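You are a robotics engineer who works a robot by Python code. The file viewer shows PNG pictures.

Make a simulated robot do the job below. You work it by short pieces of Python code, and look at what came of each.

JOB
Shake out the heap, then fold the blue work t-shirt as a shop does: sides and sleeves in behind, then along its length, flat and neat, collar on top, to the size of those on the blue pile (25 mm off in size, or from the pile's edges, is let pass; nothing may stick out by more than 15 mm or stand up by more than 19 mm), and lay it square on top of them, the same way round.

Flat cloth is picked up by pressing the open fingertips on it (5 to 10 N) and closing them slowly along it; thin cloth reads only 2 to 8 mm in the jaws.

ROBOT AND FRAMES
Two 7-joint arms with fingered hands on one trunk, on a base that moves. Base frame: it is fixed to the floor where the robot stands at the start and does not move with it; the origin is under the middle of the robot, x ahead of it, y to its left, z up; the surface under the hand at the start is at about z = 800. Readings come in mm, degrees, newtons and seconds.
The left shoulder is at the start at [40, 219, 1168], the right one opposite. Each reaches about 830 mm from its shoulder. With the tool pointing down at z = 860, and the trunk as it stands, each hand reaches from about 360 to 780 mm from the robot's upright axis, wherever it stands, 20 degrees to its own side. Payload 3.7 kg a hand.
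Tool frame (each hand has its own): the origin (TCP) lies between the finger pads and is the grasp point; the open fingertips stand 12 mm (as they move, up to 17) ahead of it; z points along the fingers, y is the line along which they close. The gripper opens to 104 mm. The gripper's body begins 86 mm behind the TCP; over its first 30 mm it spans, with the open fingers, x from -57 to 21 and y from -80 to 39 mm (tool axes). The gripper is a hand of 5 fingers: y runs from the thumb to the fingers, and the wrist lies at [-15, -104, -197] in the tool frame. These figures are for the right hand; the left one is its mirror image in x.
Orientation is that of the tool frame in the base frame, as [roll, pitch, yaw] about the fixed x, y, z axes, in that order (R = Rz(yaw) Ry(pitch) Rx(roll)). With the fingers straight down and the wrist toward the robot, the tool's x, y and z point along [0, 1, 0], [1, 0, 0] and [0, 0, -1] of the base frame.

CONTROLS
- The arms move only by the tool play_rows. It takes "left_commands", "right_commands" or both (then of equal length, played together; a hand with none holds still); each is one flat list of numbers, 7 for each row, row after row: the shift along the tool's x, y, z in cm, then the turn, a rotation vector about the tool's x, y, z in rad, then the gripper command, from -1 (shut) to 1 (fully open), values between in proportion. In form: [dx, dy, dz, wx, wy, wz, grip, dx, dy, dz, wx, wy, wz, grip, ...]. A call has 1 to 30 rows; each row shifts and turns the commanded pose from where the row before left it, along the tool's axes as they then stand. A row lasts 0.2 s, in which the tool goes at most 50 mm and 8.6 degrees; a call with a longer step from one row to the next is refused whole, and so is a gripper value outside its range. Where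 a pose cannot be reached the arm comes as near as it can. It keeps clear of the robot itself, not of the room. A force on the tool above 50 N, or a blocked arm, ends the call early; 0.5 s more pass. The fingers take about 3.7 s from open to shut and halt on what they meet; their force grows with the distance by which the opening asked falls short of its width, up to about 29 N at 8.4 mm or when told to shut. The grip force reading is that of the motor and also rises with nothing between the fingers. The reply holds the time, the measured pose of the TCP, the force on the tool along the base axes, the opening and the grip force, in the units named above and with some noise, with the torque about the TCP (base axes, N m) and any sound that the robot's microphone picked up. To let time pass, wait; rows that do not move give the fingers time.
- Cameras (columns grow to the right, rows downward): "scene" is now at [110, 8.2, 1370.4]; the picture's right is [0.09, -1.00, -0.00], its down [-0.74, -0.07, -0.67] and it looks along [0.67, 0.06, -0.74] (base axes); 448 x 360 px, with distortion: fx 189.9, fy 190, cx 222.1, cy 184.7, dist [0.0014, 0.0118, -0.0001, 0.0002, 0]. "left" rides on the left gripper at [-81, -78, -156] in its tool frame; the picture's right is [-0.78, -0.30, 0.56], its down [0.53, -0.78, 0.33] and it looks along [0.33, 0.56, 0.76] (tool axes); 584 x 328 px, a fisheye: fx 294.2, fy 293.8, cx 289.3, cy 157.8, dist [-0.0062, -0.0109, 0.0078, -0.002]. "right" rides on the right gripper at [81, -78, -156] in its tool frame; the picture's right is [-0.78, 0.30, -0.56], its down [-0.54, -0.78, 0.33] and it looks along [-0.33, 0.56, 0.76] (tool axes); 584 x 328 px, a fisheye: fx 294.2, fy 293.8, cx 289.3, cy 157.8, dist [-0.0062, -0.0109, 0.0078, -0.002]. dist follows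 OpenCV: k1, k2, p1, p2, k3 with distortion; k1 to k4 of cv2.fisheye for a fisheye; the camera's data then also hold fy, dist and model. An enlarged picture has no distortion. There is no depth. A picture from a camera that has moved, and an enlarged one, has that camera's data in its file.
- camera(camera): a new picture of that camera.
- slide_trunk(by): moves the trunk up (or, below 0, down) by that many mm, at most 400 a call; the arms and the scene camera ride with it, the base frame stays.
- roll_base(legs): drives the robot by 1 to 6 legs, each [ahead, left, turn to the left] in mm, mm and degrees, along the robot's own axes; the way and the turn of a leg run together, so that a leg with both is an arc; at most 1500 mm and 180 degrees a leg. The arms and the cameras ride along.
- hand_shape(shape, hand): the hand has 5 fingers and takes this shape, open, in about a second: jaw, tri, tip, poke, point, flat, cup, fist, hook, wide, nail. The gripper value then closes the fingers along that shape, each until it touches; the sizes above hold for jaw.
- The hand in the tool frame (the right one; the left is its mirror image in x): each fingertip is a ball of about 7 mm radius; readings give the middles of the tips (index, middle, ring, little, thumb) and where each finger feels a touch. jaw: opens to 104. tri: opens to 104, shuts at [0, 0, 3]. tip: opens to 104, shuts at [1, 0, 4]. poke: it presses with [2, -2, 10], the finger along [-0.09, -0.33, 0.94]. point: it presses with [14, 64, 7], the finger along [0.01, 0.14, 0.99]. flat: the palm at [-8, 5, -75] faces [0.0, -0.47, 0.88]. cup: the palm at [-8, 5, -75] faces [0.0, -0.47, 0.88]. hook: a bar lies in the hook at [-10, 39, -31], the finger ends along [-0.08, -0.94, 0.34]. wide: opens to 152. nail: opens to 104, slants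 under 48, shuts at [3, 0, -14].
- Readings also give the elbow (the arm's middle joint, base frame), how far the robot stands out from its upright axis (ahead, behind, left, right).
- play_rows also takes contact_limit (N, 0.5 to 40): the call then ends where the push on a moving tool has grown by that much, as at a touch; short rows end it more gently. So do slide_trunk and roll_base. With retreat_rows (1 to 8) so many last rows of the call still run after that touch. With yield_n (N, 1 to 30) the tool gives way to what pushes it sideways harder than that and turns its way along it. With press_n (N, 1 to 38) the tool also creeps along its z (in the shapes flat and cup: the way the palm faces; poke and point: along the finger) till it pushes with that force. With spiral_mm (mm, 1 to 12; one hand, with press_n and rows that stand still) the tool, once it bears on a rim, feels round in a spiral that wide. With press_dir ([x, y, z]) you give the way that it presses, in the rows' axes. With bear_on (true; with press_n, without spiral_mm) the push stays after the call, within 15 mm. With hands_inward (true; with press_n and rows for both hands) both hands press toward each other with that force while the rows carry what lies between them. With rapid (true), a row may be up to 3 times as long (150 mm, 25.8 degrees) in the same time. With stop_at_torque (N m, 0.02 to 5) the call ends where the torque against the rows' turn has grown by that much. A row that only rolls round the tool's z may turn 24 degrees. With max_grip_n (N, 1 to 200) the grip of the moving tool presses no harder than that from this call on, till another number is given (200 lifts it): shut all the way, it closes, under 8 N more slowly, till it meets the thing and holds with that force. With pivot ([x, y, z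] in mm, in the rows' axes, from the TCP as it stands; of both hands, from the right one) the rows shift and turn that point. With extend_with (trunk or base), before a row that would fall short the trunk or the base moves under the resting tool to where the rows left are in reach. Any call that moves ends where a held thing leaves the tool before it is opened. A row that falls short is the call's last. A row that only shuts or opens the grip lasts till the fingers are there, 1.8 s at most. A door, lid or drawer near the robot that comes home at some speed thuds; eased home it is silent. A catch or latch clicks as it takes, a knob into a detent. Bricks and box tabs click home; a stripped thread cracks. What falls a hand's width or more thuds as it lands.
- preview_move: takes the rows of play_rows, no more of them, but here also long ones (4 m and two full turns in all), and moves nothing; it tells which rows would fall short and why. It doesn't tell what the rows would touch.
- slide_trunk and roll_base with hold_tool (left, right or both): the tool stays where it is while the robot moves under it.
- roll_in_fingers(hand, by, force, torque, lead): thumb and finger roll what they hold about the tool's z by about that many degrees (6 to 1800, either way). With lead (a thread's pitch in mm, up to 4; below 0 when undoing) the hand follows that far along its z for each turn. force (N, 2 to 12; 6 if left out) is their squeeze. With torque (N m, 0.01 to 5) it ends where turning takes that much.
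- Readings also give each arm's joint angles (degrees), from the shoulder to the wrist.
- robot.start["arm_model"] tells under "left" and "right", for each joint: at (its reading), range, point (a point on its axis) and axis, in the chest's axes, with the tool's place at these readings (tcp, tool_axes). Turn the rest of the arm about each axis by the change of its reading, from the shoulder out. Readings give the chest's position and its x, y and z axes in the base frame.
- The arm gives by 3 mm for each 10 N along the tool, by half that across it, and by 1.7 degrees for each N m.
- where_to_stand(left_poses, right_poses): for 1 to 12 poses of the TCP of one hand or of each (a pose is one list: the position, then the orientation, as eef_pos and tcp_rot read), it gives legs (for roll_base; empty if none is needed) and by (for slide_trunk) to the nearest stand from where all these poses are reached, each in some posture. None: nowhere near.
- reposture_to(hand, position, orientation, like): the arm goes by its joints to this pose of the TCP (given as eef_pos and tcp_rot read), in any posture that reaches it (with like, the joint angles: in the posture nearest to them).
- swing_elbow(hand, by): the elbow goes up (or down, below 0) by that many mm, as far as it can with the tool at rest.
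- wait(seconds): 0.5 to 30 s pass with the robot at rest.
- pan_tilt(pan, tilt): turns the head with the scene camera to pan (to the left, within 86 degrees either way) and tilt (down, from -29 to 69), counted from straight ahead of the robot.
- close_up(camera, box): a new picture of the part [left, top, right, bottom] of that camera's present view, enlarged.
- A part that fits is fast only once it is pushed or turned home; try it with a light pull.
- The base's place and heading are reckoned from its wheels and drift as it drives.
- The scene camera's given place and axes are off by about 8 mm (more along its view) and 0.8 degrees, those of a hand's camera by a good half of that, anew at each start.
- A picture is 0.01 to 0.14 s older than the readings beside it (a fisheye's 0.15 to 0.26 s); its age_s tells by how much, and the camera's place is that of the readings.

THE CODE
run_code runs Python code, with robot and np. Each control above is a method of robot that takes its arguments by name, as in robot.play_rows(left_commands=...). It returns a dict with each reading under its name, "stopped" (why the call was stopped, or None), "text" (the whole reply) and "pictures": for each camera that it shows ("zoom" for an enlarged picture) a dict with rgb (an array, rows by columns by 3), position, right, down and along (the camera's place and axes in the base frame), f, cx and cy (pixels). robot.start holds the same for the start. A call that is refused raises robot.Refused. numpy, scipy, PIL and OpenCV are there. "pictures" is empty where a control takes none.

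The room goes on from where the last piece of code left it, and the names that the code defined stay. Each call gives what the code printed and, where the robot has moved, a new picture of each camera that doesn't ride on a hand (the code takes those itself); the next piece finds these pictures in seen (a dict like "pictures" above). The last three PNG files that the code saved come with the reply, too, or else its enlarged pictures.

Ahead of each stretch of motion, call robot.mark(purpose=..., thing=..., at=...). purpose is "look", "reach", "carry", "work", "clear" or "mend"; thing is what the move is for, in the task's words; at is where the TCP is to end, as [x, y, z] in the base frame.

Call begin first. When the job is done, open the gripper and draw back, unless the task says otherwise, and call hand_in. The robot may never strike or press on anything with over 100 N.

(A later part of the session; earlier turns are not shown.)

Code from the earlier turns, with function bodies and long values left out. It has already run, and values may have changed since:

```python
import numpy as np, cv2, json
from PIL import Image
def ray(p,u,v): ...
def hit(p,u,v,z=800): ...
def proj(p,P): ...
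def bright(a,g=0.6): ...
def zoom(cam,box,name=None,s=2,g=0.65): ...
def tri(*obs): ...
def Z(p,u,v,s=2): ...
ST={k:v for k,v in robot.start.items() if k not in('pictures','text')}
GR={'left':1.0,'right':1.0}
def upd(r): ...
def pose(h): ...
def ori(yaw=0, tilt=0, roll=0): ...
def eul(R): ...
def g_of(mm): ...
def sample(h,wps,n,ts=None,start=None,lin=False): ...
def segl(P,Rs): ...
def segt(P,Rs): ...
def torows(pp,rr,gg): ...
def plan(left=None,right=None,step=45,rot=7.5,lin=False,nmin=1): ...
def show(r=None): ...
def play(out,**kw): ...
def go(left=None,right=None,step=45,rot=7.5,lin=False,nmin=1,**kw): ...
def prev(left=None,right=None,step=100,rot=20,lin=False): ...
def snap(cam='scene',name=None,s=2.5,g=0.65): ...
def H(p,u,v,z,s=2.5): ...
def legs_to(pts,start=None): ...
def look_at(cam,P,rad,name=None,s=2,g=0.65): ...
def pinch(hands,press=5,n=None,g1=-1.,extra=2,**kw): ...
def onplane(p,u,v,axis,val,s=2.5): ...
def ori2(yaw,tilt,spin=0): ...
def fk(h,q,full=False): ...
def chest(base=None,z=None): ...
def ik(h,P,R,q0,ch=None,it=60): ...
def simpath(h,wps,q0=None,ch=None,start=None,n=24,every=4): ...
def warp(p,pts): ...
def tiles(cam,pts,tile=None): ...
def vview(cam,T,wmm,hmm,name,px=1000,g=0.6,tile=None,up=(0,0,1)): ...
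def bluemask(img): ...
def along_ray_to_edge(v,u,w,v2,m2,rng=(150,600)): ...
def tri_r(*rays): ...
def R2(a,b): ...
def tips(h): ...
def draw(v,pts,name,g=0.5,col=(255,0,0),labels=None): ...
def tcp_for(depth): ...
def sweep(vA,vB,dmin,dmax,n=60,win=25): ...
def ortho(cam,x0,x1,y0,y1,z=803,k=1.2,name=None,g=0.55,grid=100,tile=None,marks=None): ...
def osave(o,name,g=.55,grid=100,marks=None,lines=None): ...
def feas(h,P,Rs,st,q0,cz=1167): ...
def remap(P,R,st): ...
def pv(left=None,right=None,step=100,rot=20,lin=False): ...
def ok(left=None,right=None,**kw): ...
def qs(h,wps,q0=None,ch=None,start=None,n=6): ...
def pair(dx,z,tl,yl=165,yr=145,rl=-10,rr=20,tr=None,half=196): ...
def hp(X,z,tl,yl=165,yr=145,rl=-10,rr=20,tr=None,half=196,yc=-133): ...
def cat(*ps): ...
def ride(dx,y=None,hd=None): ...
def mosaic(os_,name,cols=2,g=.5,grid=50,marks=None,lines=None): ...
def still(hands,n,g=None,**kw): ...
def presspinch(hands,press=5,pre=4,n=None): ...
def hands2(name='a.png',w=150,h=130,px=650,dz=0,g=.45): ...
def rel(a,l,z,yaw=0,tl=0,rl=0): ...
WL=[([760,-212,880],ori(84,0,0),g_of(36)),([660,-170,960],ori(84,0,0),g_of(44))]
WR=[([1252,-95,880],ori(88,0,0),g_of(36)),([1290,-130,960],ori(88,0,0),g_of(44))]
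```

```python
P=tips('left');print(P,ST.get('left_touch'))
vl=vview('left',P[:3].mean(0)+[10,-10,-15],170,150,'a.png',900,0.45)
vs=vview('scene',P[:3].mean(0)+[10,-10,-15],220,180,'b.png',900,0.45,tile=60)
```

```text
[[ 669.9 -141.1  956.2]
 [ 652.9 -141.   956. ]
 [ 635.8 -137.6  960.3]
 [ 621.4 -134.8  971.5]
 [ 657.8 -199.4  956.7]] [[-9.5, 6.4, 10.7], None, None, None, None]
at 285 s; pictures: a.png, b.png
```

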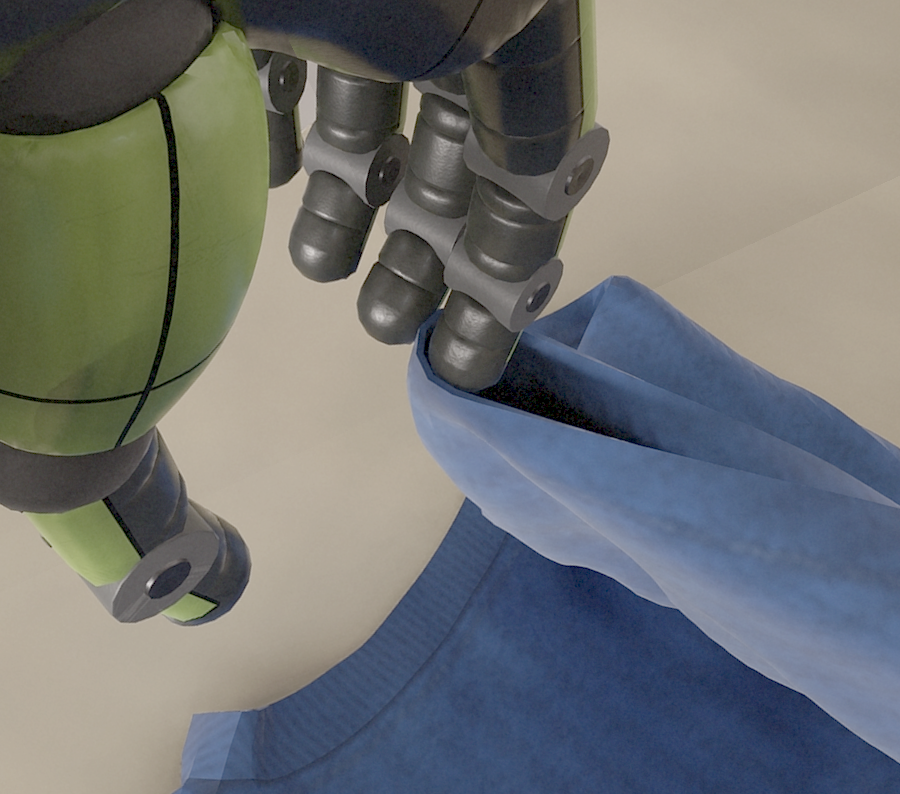

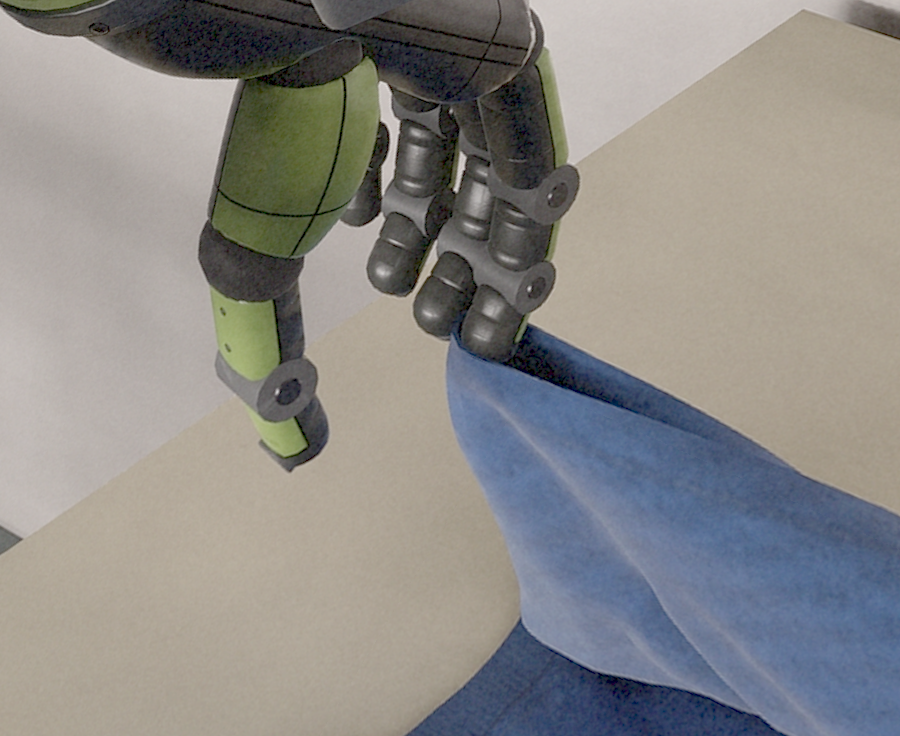

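```python
robot.mark(purpose='mend',thing='far side fold: pulled out of place',at=[1200,-105,820])
r=upd(robot.hand_shape(shape='tip',hand='right'));GR['right']=1.0
print(r['right_fingertips'],r['right_opening'])
WR=[([1205,-108,875],ori(88,0,0),g_of(44))]
WL=[([735,-150,930],ori(84,3,0),g_of(20))]
if ok(WL,WR):
    go(WL,WR,nmin=10);show();print(ST['right_fingertips'])
    o=ortho('scene',540,1340,-480,120,z=810,k=1.3,name='a.png',g=.45)
    ob=ortho('right',1110,1280,-180,30,z=810,k=3.6,name='b.png',g=.45,grid=50,marks=tips('right'))
    vs=vview('scene',[1200,-100,850],220,220,'c.png',700,0.45)
```

```text
[[1.4, 58.0, 2.5], [-8.8, -4.2, -45.2], [-24.6, -7.2, -52.8], [-36.2, -8.9, -59.0], [0.7, -58.9, 2.1]] 98.4
every row is in reach
L p=[ 734.5 -149.6  929. ] rot=[177.4  -0.4 174. ] F=[0.1 0.7 0.2] open=21.7 gf=0.1 elbow=[ 452.9 -392.  1059.9]
   q=[ 83.   60.8 -71.5 127.2  60.2 -82.1  59.8]
R p=[1204.7 -108.1  874.6] rot=[-179.9    0.2  178.1] F=[0.5 0.5 1. ] open=45.8 gf=2.2 elbow=[1431.  -411.8 1086.9]
   q=[  95.2   62.6  -96.6  114.9 -120.6   66.7 -119.2]
t=288.9 base=[936.5, -608.2, 89.2] chest=[937.4, -607.6, 1074.3] out=[560.0, 390.0, 560.0, 560.0] head=[-0.1, 55.0] stopped=None
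[[-0.3, 29.0, 3.6], [-8.8, -4.2, -46.8], [-24.9, -7.2, -55.2], [-35.3, -8.6, -62.1], [-0.5, -31.2, 2.7]]
at 289 s; pictures: scene, a.png, b.png, c.png
```

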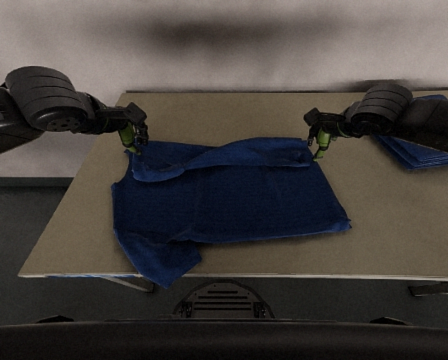

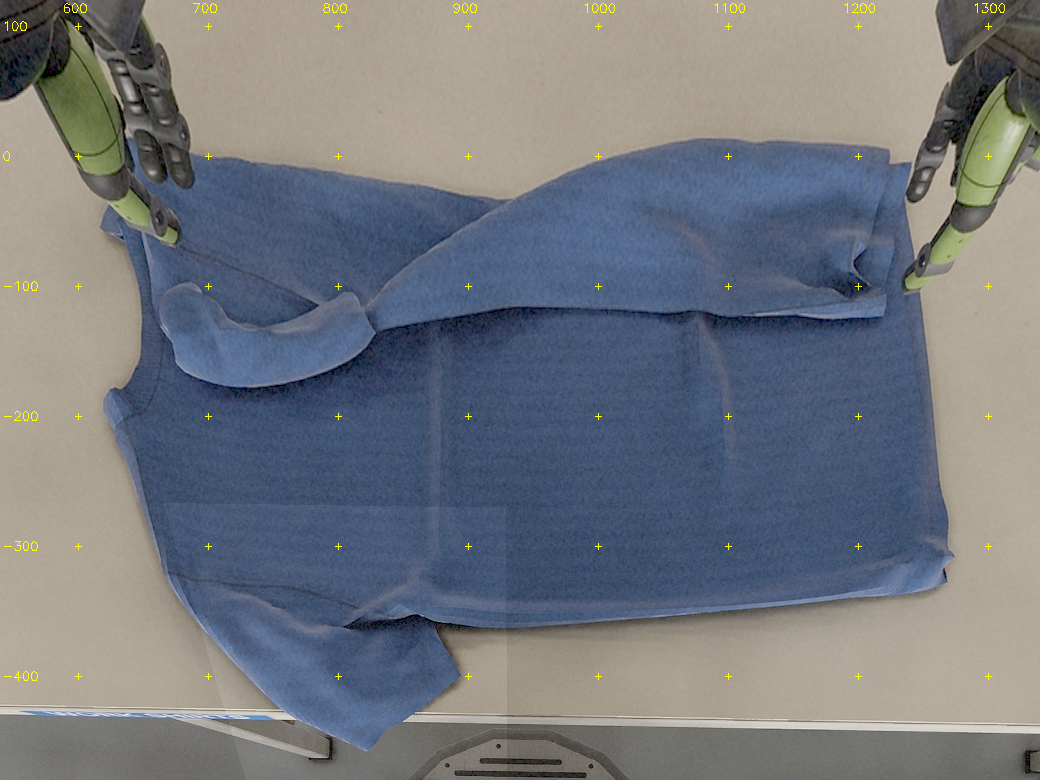

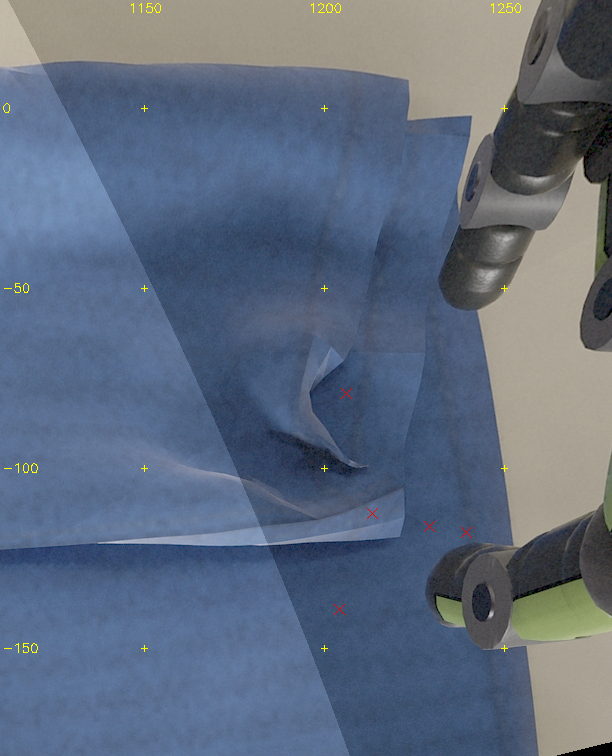

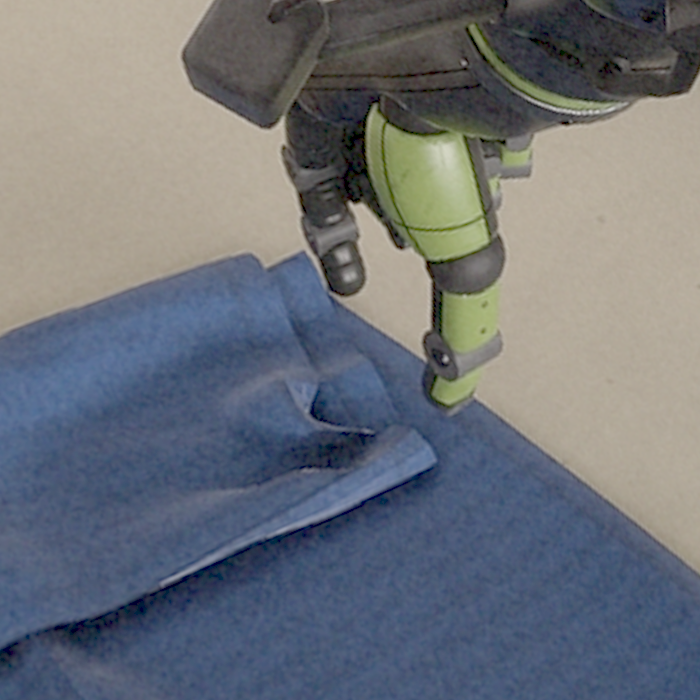

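```python
r=upd(robot.hand_shape(shape='tip',hand='left'));GR['left']=1.0
WL=[([742,-128,895],ori(84,0,0),g_of(40))]
go(WL,nmin=8);show()
vl=vview('left',[745,-130,820],260,200,'a.png',1000,0.45)
vs=vview('scene',[745,-130,820],260,200,'b.png',1000,0.45,tile=60)
```

```text
L p=[ 742.  -127.6  895.1] rot=[-180.     0.1  174.1] F=[0.3 0.4 0.6] open=38.4 gf=0.0 elbow=[ 465.  -377.1 1046. ]
   q=[ 79.5  57.1 -73.6 121.1  57.7 -79.2  58.3]
R p=[1204.9 -108.1  875. ] rot=[-179.9    0.2  178. ] F=[0.4 0.2 0.9] open=43.6 gf=0.0 elbow=[1432.1 -412.  1086.9]
   q=[  95.2   62.7  -96.6  115.  -120.5   66.7 -119.2]
t=292.1 base=[936.5, -608.2, 89.2] chest=[937.4, -607.5, 1074.3] out=[560.0, 390.0, 540.0, 560.0] head=[-0.1, 55.0] stopped=None
at 292 s; pictures: scene, a.png, b.png
```

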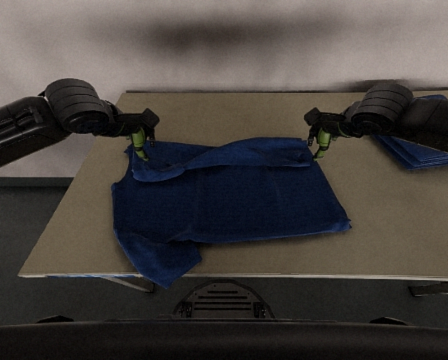

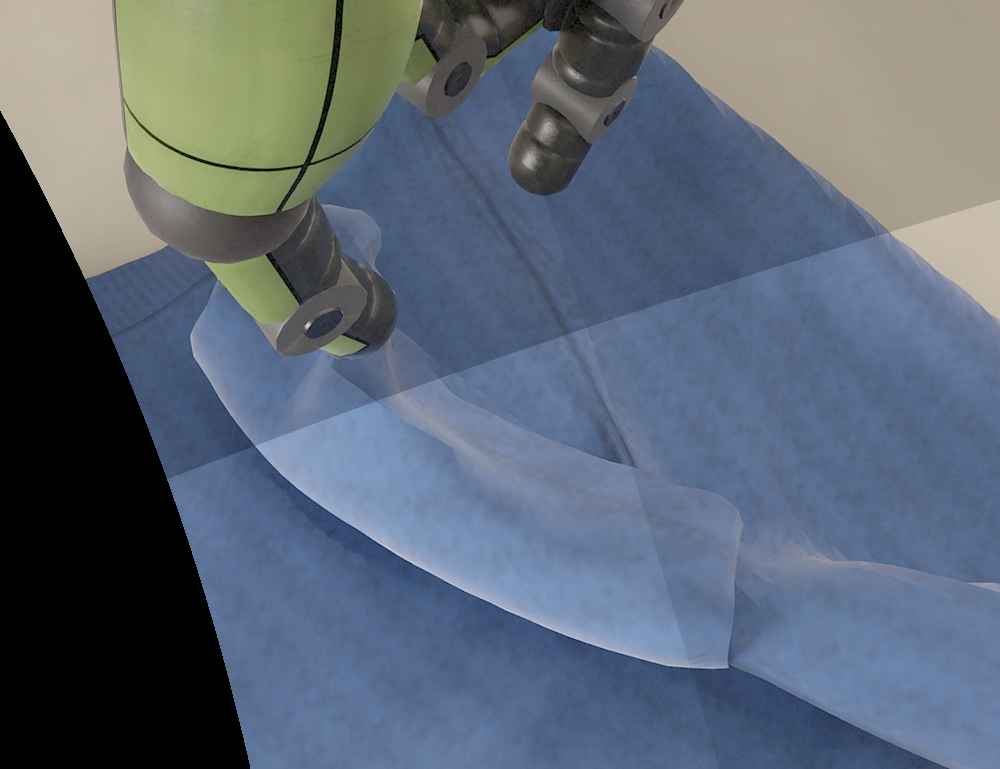

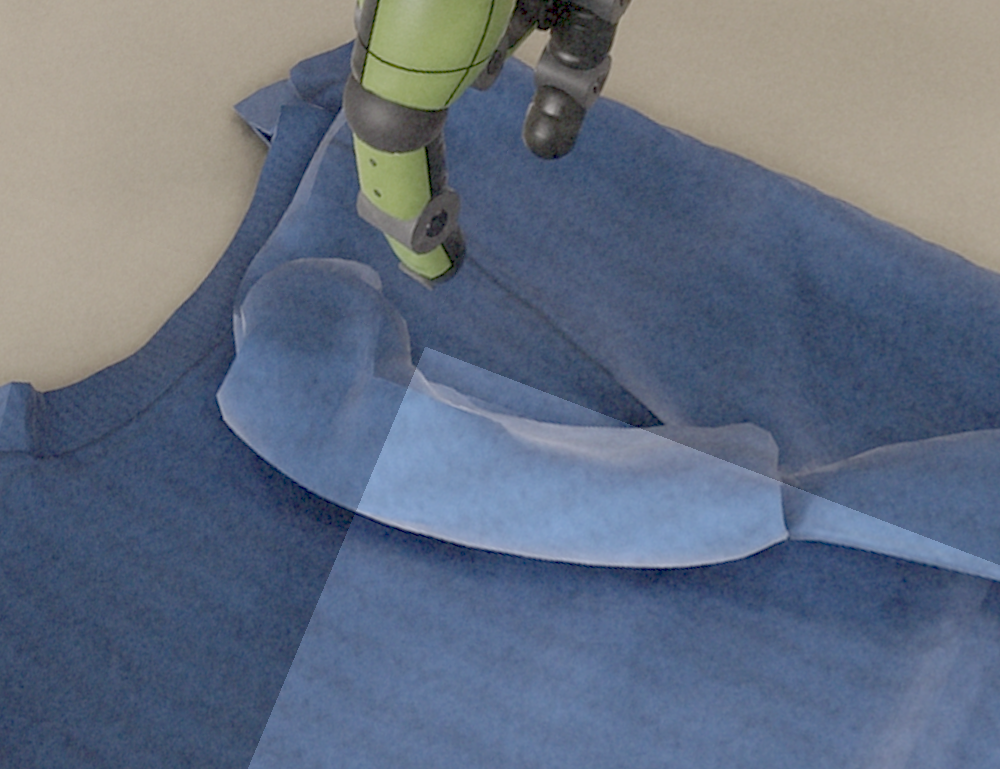

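```python
for n,a,b in(('uac',(738,512),(772,437)),('armpit',(728,665),(787,540)),('leftc',(193,350),(218,400)),('topc',(375,225),(378,275)),('dip',(390,372),(417,374)),('idx',(540,165),(549,130))):
    print(n,tri((vl,*a),(vs,*b)))
print(tips('left'))
for uv in((410,340),(455,385),(520,420),(600,458)): print(uv,hit(vl,*uv,820),hit(vl,*uv,830))
for uv in((425,385),(470,408),(540,425),(620,428)): print(uv,hit(vs,*uv,820),hit(vs,*uv,830))
seam_l=[(440,125),(500,215),(560,310),(600,400)];seam_s=[(470,255),(540,308),(600,365),(650,415)]
for z_ in(805,812,820): print(z_,[hit(vl,*u,z_)[:2] for u in seam_l],[hit(vs,*u,z_)[:2] for u in seam_s])
```

```text
uac (array([ 814. , -119.4,  823.3]), [2.4, 2.4])
armpit (array([ 831.7, -152.4,  827.7]), [2.0, 2.0])
leftc (array([ 686.7, -176.5,  832.5]), [2.7, 2.7])
topc (array([ 701.9, -123.5,  839. ]), [4.5, 4.5])
dip (array([ 729.9, -150.6,  837.3]), [2.2, 2.2])
idx (array([ 750.5, -121.3,  903.6]), [3.1, 3.1])
[[ 744.3 -102.9  891.8]
 [ 732.8 -130.7  941.8]
 [ 715.9 -131.2  950.6]
 [ 705.6 -132.5  956.3]
 [ 738.8 -154.9  892.4]]
(410, 340) [ 718.3 -135.2  820. ] [ 722.4 -138.6  830. ]
(455, 385) [ 736.1 -137.6  820. ] [ 739.5 -140.9  830. ]
(520, 420) [ 755.3 -134.5  820. ] [ 757.9 -137.9  830. ]
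(600, 458) [ 777.4 -129.7  820. ] [ 779.  -133.3  830. ]
(425, 385) [ 727.7 -139.   820. ] [ 732.5 -147.3  830. ]
(470, 408) [ 741.9 -141.   820. ] [ 746.3 -149.2  830. ]
(540, 425) [ 760.6 -138.1  820. ] [ 764.6 -146.4  830. ]
(620, 428) [ 779.3 -129.7  820. ] [ 782.9 -138.2  830. ]
805 [array([668. , -66.8]), array([704.5, -81.1]), array([738.7, -95.4]), array([ 764.7, -110.7])] [array([707.8, -75.9]), array([735. , -86.1]), array([759.3, -98.4]), array([ 779. , -109.1])]
812 [array([672.2, -71. ]), array([707.6, -84.8]), array([740.8, -98.7]), array([ 766.1, -113.6])] [array([711.3, -82.5]), array([738.1, -92.5]), array([ 762. , -104.7]), array([ 781.5, -115.2])]
820 [array([677. , -75.8]), array([711.2, -89.2]), array([ 743.3, -102.6]), array([ 767.7, -116.9])] [array([715.3, -90. ]), array([741.6, -99.9]), array([ 765.1, -111.8]), array([ 784.2, -122.1])]
at 292 s; pictures: none, as the robot has not moved
```

```python
go([([738,-144,860],ori(88,0,0),g_of(26)),([738,-144,827],ori(88,0,0),g_of(26))],[([1198,-107,850],ori(88,0,0),g_of(42)),([1198,-107,819],ori(88,0,0),g_of(42))],step=18);show()
go([([738,-144,827],None,-1)],[([1198,-107,819],None,-1)],nmin=8)
still(['left','right'],2);show()
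go([([742,-135,865],ori(88,0,0))],[([1203,-100,852],ori(88,0,0))],step=14);show()
hands2('a.png',w=200,h=170,dz=-20)
vs=vview('scene',[970,-90,830],720,330,'b.png',1300,0.45)
```

```text
L p=[ 737.3 -143.9  826.6] rot=[-180.     0.   178.2] F=[0.3 0.4 0.4] open=25.1 gf=0.1 elbow=[ 461. -389. 1022.]
   q=[ 71.4  58.4 -79.  124.3  45.4 -75.6  67.6]
R p=[1198.3 -106.3  818.9] rot=[179.8  -0.4 178. ] F=[-0.2  0.1  0.8] open=43.6 gf=0.1 elbow=[1427.1 -404.  1071. ]
   q=[  89.4   61.1 -100.8  113.8 -129.1   60.5 -113.3]
t=293.6 base=[936.5, -608.2, 89.2] chest=[937.2, -607.4, 1075.8] out=[560.0, 390.0, 550.0, 560.0] head=[-0.1, 55.0] stopped=None
L p=[ 738.1 -144.1  826.4] rot=[179.9   0.  178.1] F=[0.2 0.3 0.5] open=4.6 gf=28.8 elbow=[ 461.1 -389.1 1020.9]
   q=[ 71.4  58.4 -79.  124.3  45.3 -75.6  67.7]
R p=[1198.2 -107.3  819.1] rot=[179.8  -0.4 178. ] F=[-0.3  0.4  0.9] open=7.0 gf=29.4 elbow=[1427.  -404.9 1070.8]
   q=[  89.4   61.1 -100.8  114.  -129.2   60.7 -113.2]
t=297.4 base=[936.5, -608.2, 89.2] chest=[937.2, -607.5, 1075.7] out=[550.0, 390.0, 550.0, 560.0] head=[-0.1, 55.0] stopped=None
STOPPED stopped in row 3 (left hand): the held thing left the tool; the commanded pose is now the measured one
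L p=[ 742.  -137.4  856.1] rot=[180.    0.  178.1] F=[0.3 0.7 0.4] open=0.0 gf=1.8 elbow=[ 464.9 -380.9 1031. ]
   q=[ 74.8  57.1 -76.6 123.5  49.9 -78.7  65.9]
R p=[1201.5 -101.9  844.6] rot=[179.8   0.1 177.9] F=[0.  0.1 0.5] open=7.0 gf=28.8 elbow=[1427.2 -404.6 1080. ]
   q=[  92.2   61.2  -99.2  113.4 -125.1   63.1 -116.3]
t=298.2 base=[936.5, -608.2, 89.2] chest=[937.4, -607.5, 1075.8] out=[550.0, 390.0, 540.0, 560.0] head=[-0.1, 55.0] stopped=stopped in row 3 (left hand): the held thing left the tool; the commanded pose is now the measured one
at 298 s; pictures: scene, a.png, b.png
```

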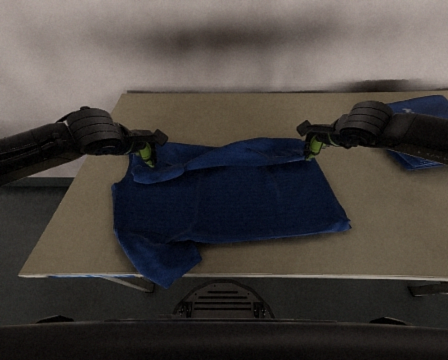

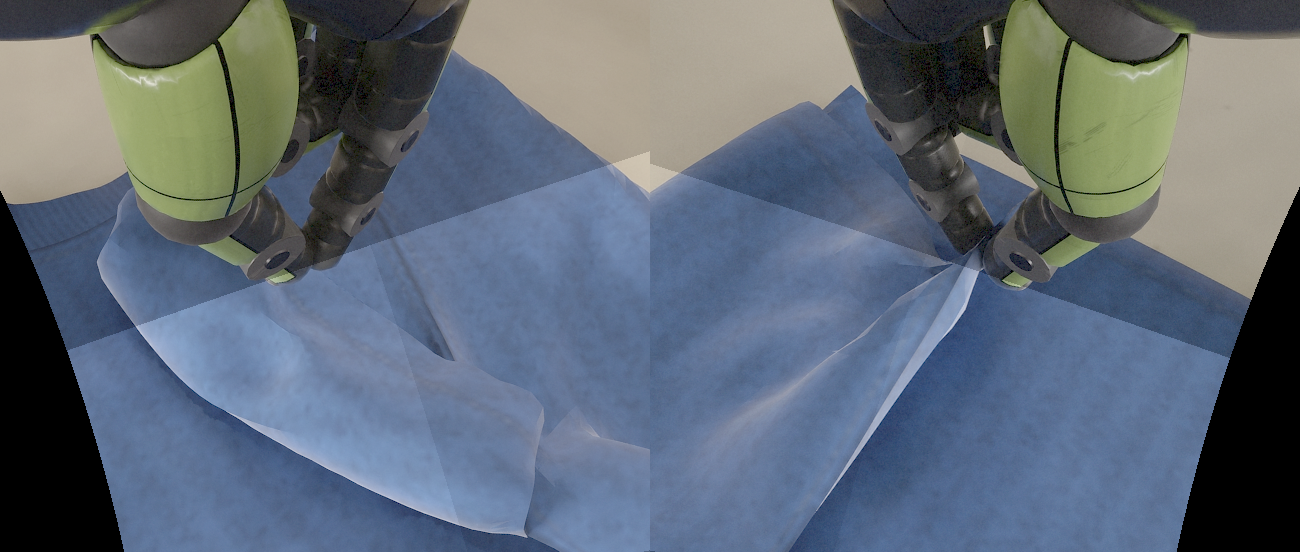

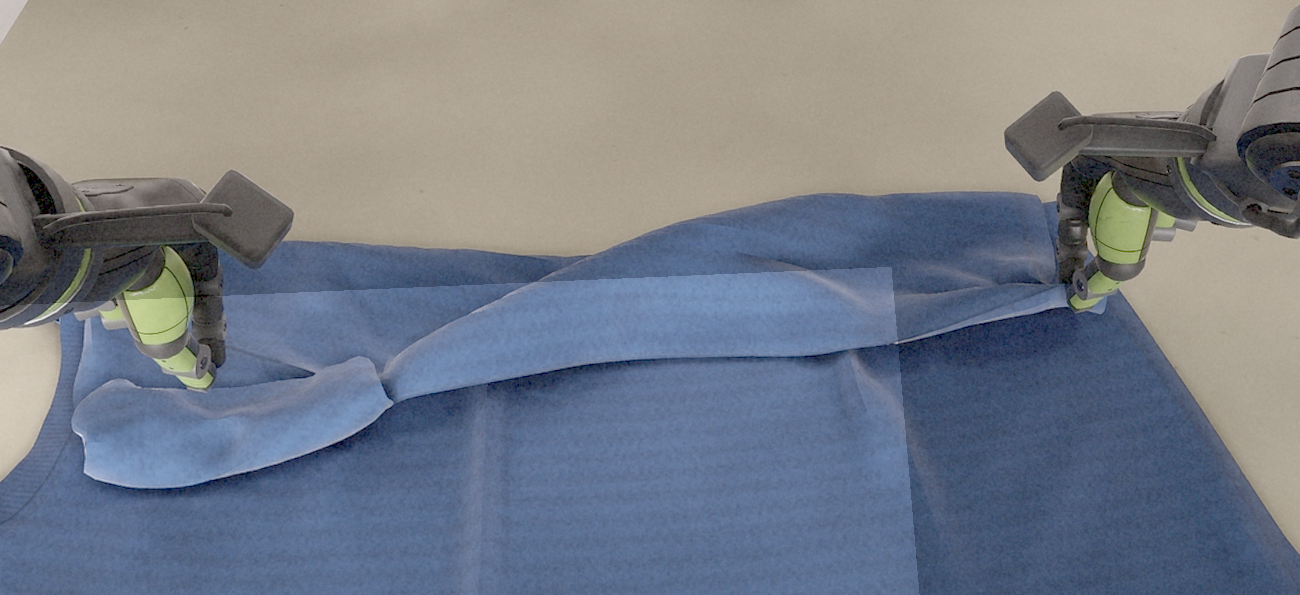

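```python
show()
```

```text
L p=[ 742.  -137.4  856.1] rot=[180.    0.  178.1] F=[0.3 0.7 0.4] open=0.0 gf=1.8 elbow=[ 464.9 -380.9 1031. ]
   q=[ 74.8  57.1 -76.6 123.5  49.9 -78.7  65.9]
R p=[1201.5 -101.9  844.6] rot=[179.8   0.1 177.9] F=[0.  0.1 0.5] open=7.0 gf=28.8 elbow=[1427.2 -404.6 1080. ]
   q=[  92.2   61.2  -99.2  113.4 -125.1   63.1 -116.3]
t=298.2 base=[936.5, -608.2, 89.2] chest=[937.4, -607.5, 1075.8] out=[550.0, 390.0, 540.0, 560.0] head=[-0.1, 55.0] stopped=stopped in row 3 (left hand): the held thing left the tool; the commanded pose is now the measured one
at 298 s; pictures: none, as the robot has not moved
```

```python
o=ortho('scene',560,1360,-500,300,z=812,k=1.3,name='a.png',grid=50)
v=vview('left',[750,-135,820],260,200,'b.png',1000)
v2=vview('scene',[780,-130,820],340,260,'c.png',1000)
```

```text
at 298 s; pictures: a.png, b.png, c.png
```

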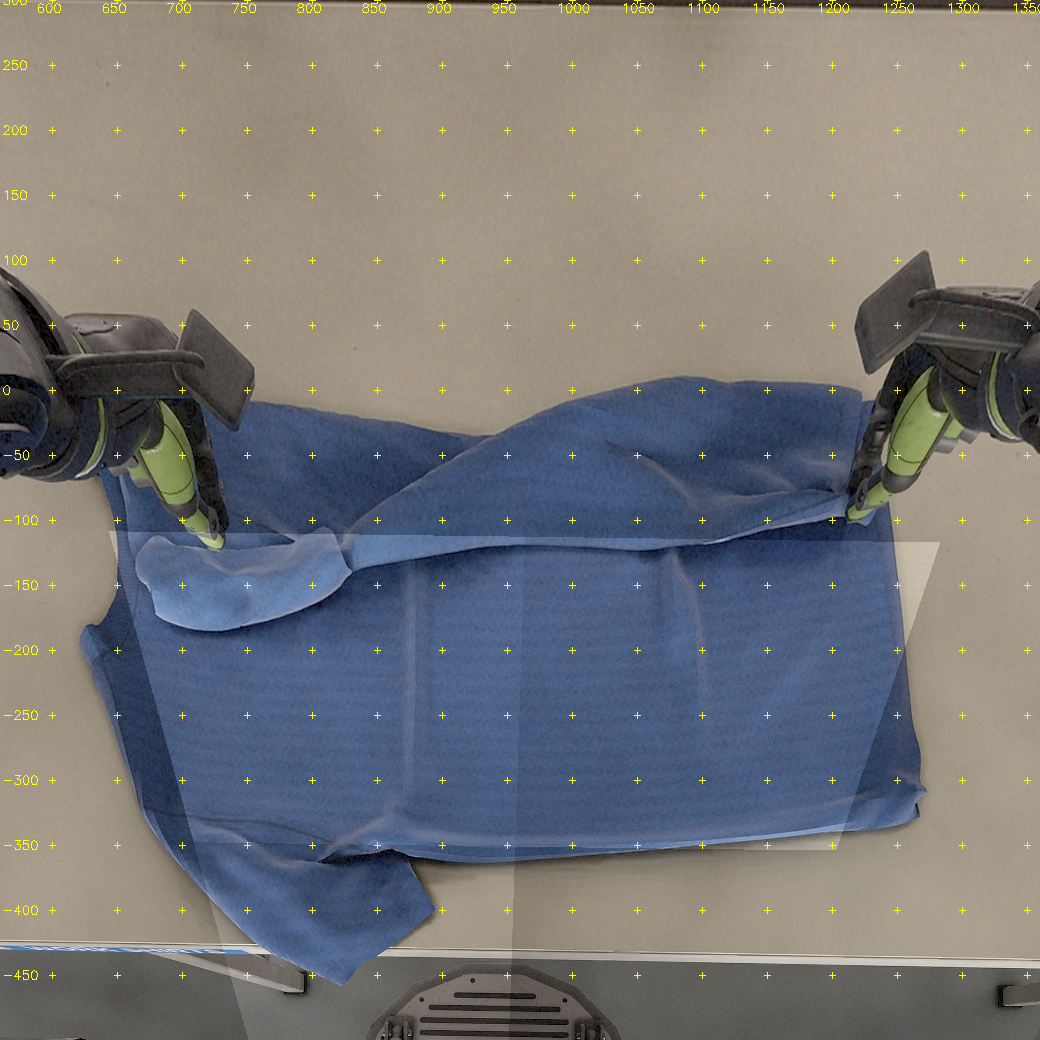

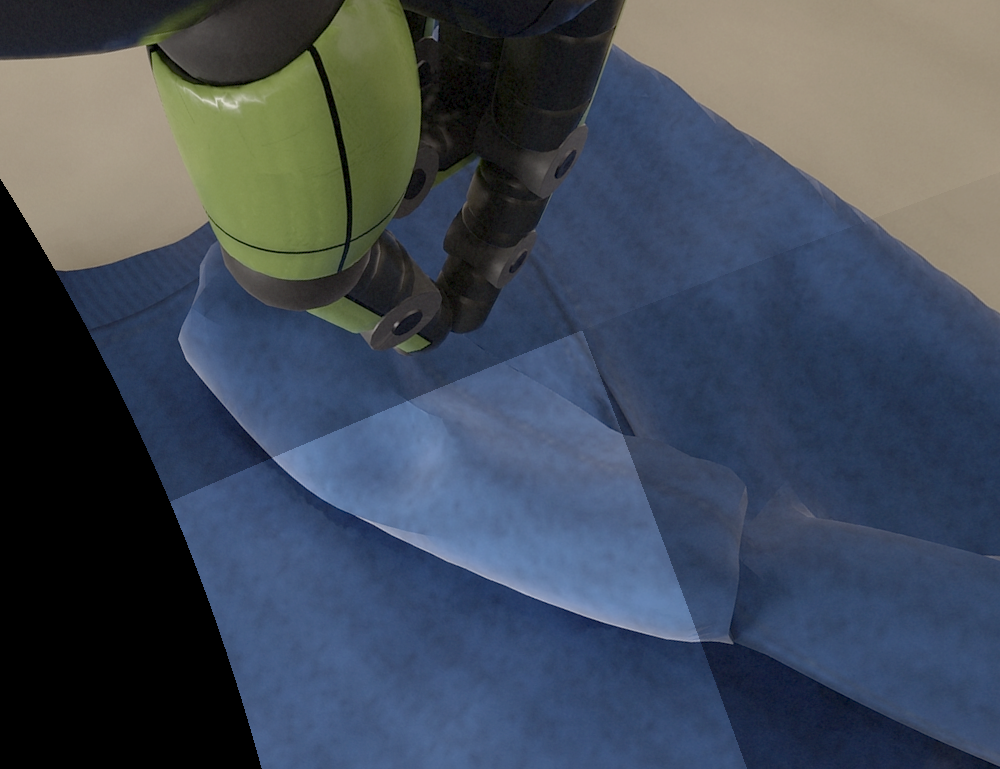

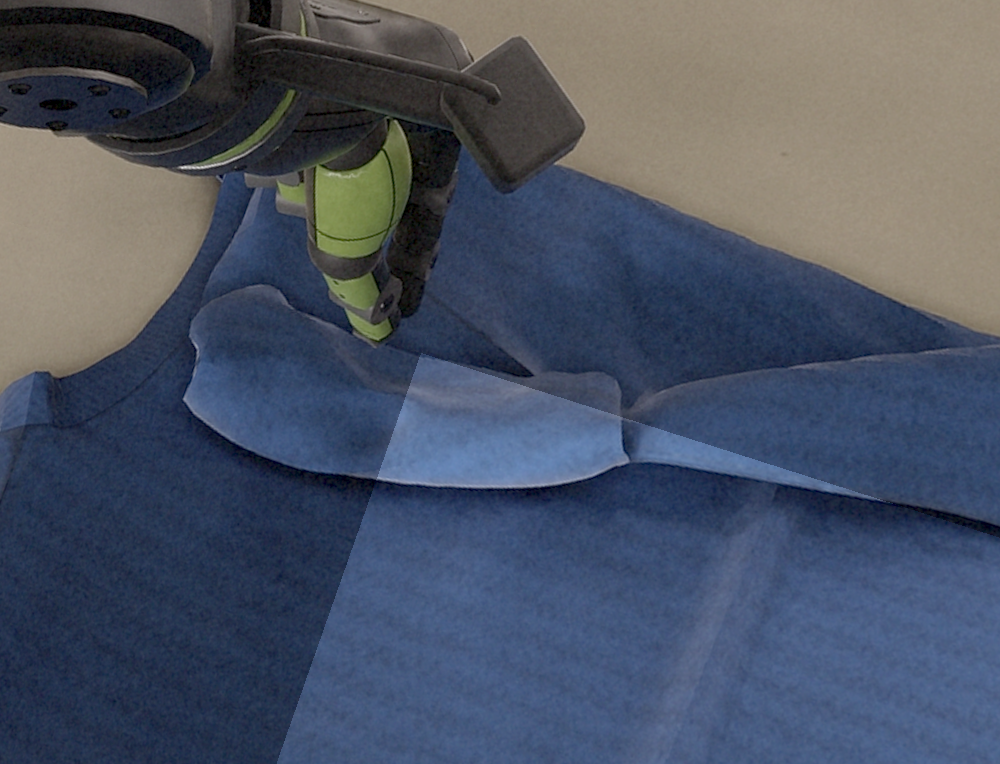

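```python
print([ (j['range']) for j in robot.start['arm_model']['left']['joints']] if 'joints' in robot.start['arm_model']['left'] else robot.start['arm_model']['left'])
vl=vview('left',[770,-135,825],180,140,'a.png',1000,tile=600)
vs=vview('scene',[770,-135,825],200,150,'b.png',1000,tile=600)
vr=vview('right',[770,-135,825],220,160,'c.png',1000,tile=600)
```

```text
{'at': [48.29, 16.88, -6.95, 106.6, 20.12, -115.06, 12.52], 'range': [[-66.0, 170.0], [-23.0, 147.0], [-147.0, 147.0], [2.0, 144.0], [-164.0, 164.0], [-115.0, 115.0], [-172.0, 172.0]], 'point': [[36.6, 150.6, 0.7], [36.6, 219.1, 0.7], [104.8, 246.7, -59.7], [277.5, 308.9, -186.2], [337.4, 295.6, -112.7], [427.3, 257.0, 60.7], [460.4, 256.7, 16.8]], 'axis': [[0.0, -1.0, 0.0], [0.6632, 0.0, 0.7484], [-0.7162, -0.2904, 0.6346], [0.1355, -0.9499, -0.2818], [-0.4515, 0.194, -0.8709], [-0.1761, -0.9763, -0.1261], [-0.6011, 0.0052, 0.7992]], 'slides': [False, False, False, False, False, False, False], 'tcp': [531.5, 240.9, -136.5], 'tool_axes': [[0.003, 1.0, -0.0043], [1.0, -0.003, -0.0009], [-0.001, -0.0043, -1.0]]}
at 298 s; pictures: a.png, b.png, c.png
```

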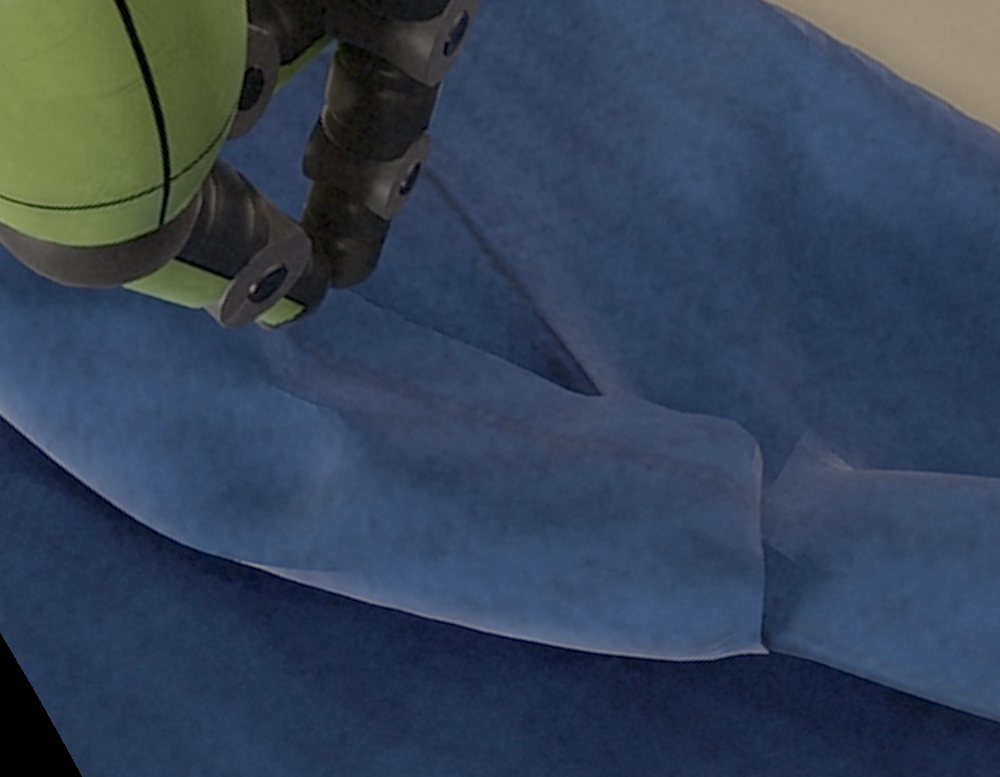

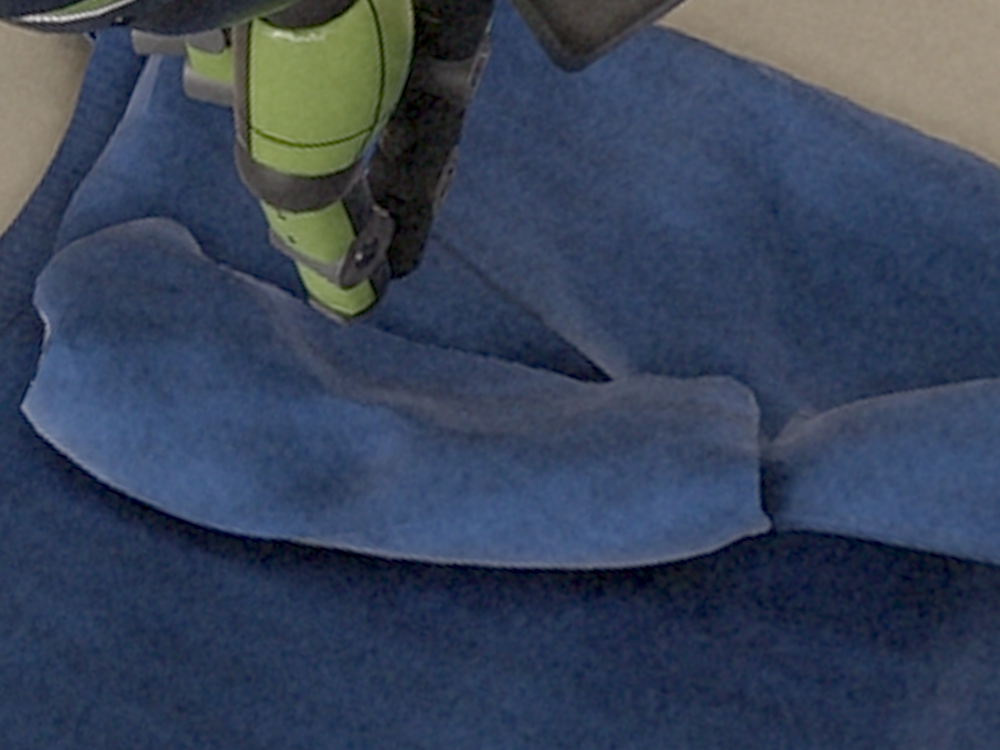

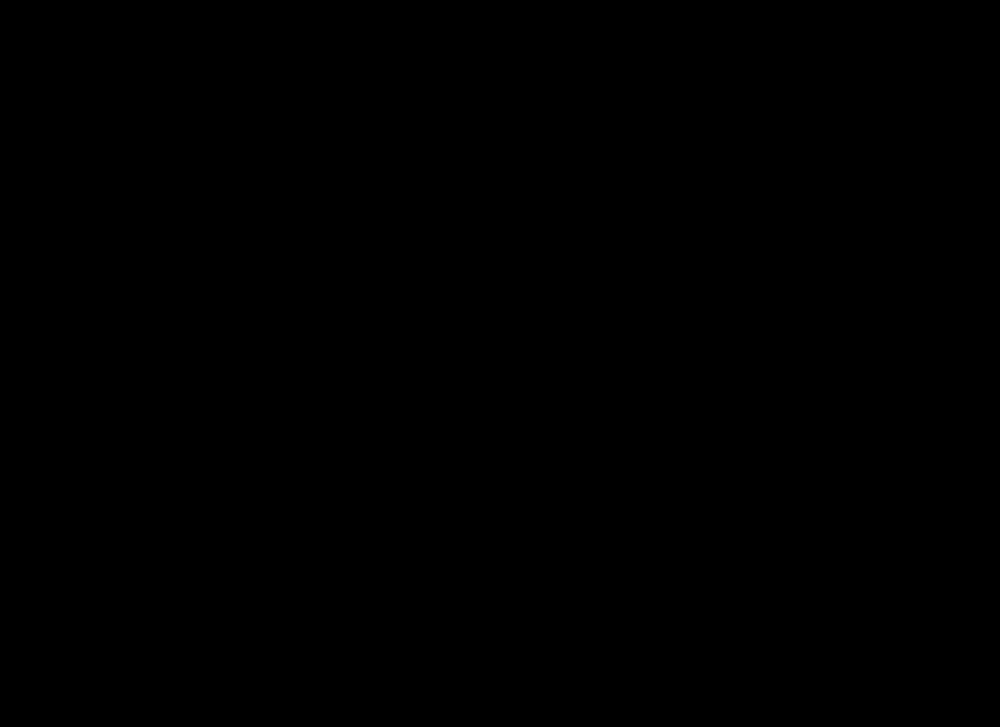

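```python
print(tri((vl,760,450),(vs,755,395)),tri((vl,768,650),(vs,771,528)),tri((vl,808,432),(vs,806,412)))
def hmap(vA,vB,x0,x1,y0,y1,z0=795,z1=850,dz=1.5,k=3,win=8,sh=(0,0)):
    xs=x0+np.arange(int((x1-x0)*k))/k;ys=y1-np.arange(int((y1-y0)*k))/k;X,Y=np.meshgrid(xs,ys)
    def f(v,z,s=(0,0)):
        uv=proj(v,np.stack([X+s[0],Y+s[1],np.full_like(X,z)],-1).reshape(-1,3)).reshape(*X.shape,2).astype(np.float32)
        g=cv2.remap(np.log(v['rgb'].astype(np.float32).sum(-1)+10),uv[...,0],uv[...,1],cv2.INTER_LINEAR)
        return cv2.GaussianBlur(g,(0,0),.6*k)-cv2.GaussianBlur(g,(0,0),3*k)
    bl=lambda x:cv2.GaussianBlur(x,(0,0),win*k/2);best=np.full(X.shape,-9.);Z=np.zeros(X.shape)
    for z in np.arange(z0,z1,dz):
        a=f(vA,z);b=f(vB,z,sh);c=bl(a*b)/np.sqrt(bl(a*a)*bl(b*b)+1e-12);m=c>best;best[m]=c[m];Z[m]=z
    return xs,ys,Z,best
res=[]
for sx in(-4,-2,0,2,4):
    for sy in(-2,0,2):
        xs,ys,Z,b=hmap(vl,vs,720,830,-190,-70,k=2,dz=2,sh=(sx,sy));res.append((round(float(b.mean()),3),sx,sy))
print(sorted(res)[::-1][:5])
_,sx,sy=sorted(res)[-1]
xs,ys,Z,b=hmap(vl,vs,700,840,-210,-70,k=2,dz=1,sh=(sx,sy))
print('     ',' '.join(f'{x:4.0f}' for x in xs[::20]))
for j in range(0,len(ys),12): print(f'{ys[j]:5.0f}',' '.join(f'{Z[j,i]:4.0f}' if b[j,i]>.55 else '   .' for i in range(0,len(xs),20)))
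for uv in[(360,295),(450,335),(520,365),(590,393),(700,415)]: print(uv,[hit(vl,*uv,z).round() for z in(820,830)])
for uv in[(240,560),(450,620),(650,658)]: print(uv,[hit(vl,*uv,z).round() for z in(820,830)])
```

```text
(array([ 816.9, -120.3,  824.6]), [2.0, 2.0]) (array([ 832.8, -153.1,  827.2]), [1.7, 1.7]) (array([ 822.4, -100.1,  801.6]), [1.7, 1.7])
[(0.612, 4, 2), (0.571, 4, 0), (0.534, 2, 2), (0.526, 4, -2), (0.514, 2, 0)]
       700  710  720  730  740  750  760  770  780  790  800  810  820  830
  -70    .    .    .    .    .    .  807  809  813  812  811  805  811  812
  -76    .    .    .    .    .    .    .  809  813  811  812  806  810    .
  -82    .    .    .    .    .    .    .    .  810  812  811  808  808    .
  -88    .    .    .    .    .    .    .    .  809  811  811  808  808    .
  -94    .    .    .    .    .    .    .  810  810  811  812  810    .    .
 -100    .    .    .    .    .  813  813  812    .    .  814    .  809    .
 -106    .    .    .    .    .  814  815  815  814    .    .    .  811    .
 -112    .    .    .  809    .    .  816  816  817    .    .    .  814    .
 -118    .    .    .  812  815    .  817  817  818  821  825  825  817    .
 -124    .    .    .    .  816  816  817  817  818  819  824  826  825    .
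 -130    .    .    .    .  816  816  817  818  818  819    .  828  829    .
 -136    .    .    .    .    .  818  818  819  819    .    .  832  832    .
 -142    .    .    .    .    .  820    .    .    .    .    .  834  835    .
 -148    .    .  847    .  821  821    .  824    .    .  833  835  837  837
 -154    .    .    .  824  823  824  848  827    .  831  834  836  827  829
 -160    .    .    .  823  824  824  827  828  830  816  817  820  824  828
 -166    .    .    .    .    .  822  828  813  814  815  817  819  822    .
 -172    .  811    .  811  813  813  813  813  814  815  816  818    .    .
 -178  812  811  811  812  813  813  813  813  814  815  816    .  849    .
 -184  812  811  811  812  813  813  813  813  814    .    .  849  849    .
 -190  811  811  811  812  813  813  813    .    .    .    .  849  849    .
 -196    .    .  811  812  813  814    .    .    .    .    .  849  849    .
 -202    .    .    .    .    .    .    .    .    .    .    .  849  849    .
 -208    .    .    .    .    .    .    .    .    .    .    .    .    .    .
(360, 295) [array([ 735., -129.,  820.]), array([ 739., -134.,  830.])]
(450, 335) [array([ 755., -128.,  820.]), array([ 758., -133.,  830.])]
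(520, 365) [array([ 769., -127.,  820.]), array([ 772., -131.,  830.])]
(590, 393) [array([ 783., -125.,  820.]), array([ 785., -130.,  830.])]
(700, 415) [array([ 803., -119.,  820.]), array([ 804., -124.,  830.])]
(240, 560) [array([ 748., -184.,  820.]), array([ 751., -186.,  830.])]
(450, 620) [array([ 784., -175.,  820.]), array([ 786., -177.,  830.])]
(650, 658) [array([ 816., -163.,  820.]), array([ 816., -166.,  830.])]
at 298 s; pictures: none, as the robot has not moved
```

```python
robot.mark(purpose='mend',thing='far sleeve cuff of the blue t-shirt',at=[755,-139,821])
R=ori(88,0,0)
w=[((752,-139,846),R,g_of(40)),((755,-139,821),R,g_of(40))]
if ok(left=w):
    go(left=w,step=8,nmin=8)
    still(['left'],2)
    show();print(tips('left').round())
    vview('left',[755,-139,820],150,120,'a.png',900,tile=600);vview('scene',[755,-139,820],200,150,'b.png',900,tile=600)
```

```text
every row is in reach
L p=[ 755.  -138.9  821.3] rot=[179.9   0.  178.1] F=[0.1 0.4 0.4] open=39.5 gf=0.0 elbow=[ 473.  -374.9 1012.9]
   q=[ 70.5  54.7 -78.7 122.8  43.7 -77.2  69. ]
R p=[1201.8 -102.   844.4] rot=[179.9   0.2 178. ] F=[0.1 0.2 0.3] open=7.0 gf=28.6 elbow=[1427.2 -404.6 1080. ]
   q=[  92.2   61.2  -99.2  113.5 -125.1   63.1 -116.3]
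t=300.9 base=[936.5, -608.2, 89.2] chest=[937.4, -607.4, 1075.7] out=[550.0, 390.0, 530.0, 560.0] head=[-0.1, 55.0] stopped=None
[[ 756. -112.  818.]
 [ 746. -141.  868.]
 [ 730. -145.  878.]
 [ 719. -146.  884.]
 [ 754. -167.  818.]]
at 301 s; pictures: scene, a.png, b.png
```

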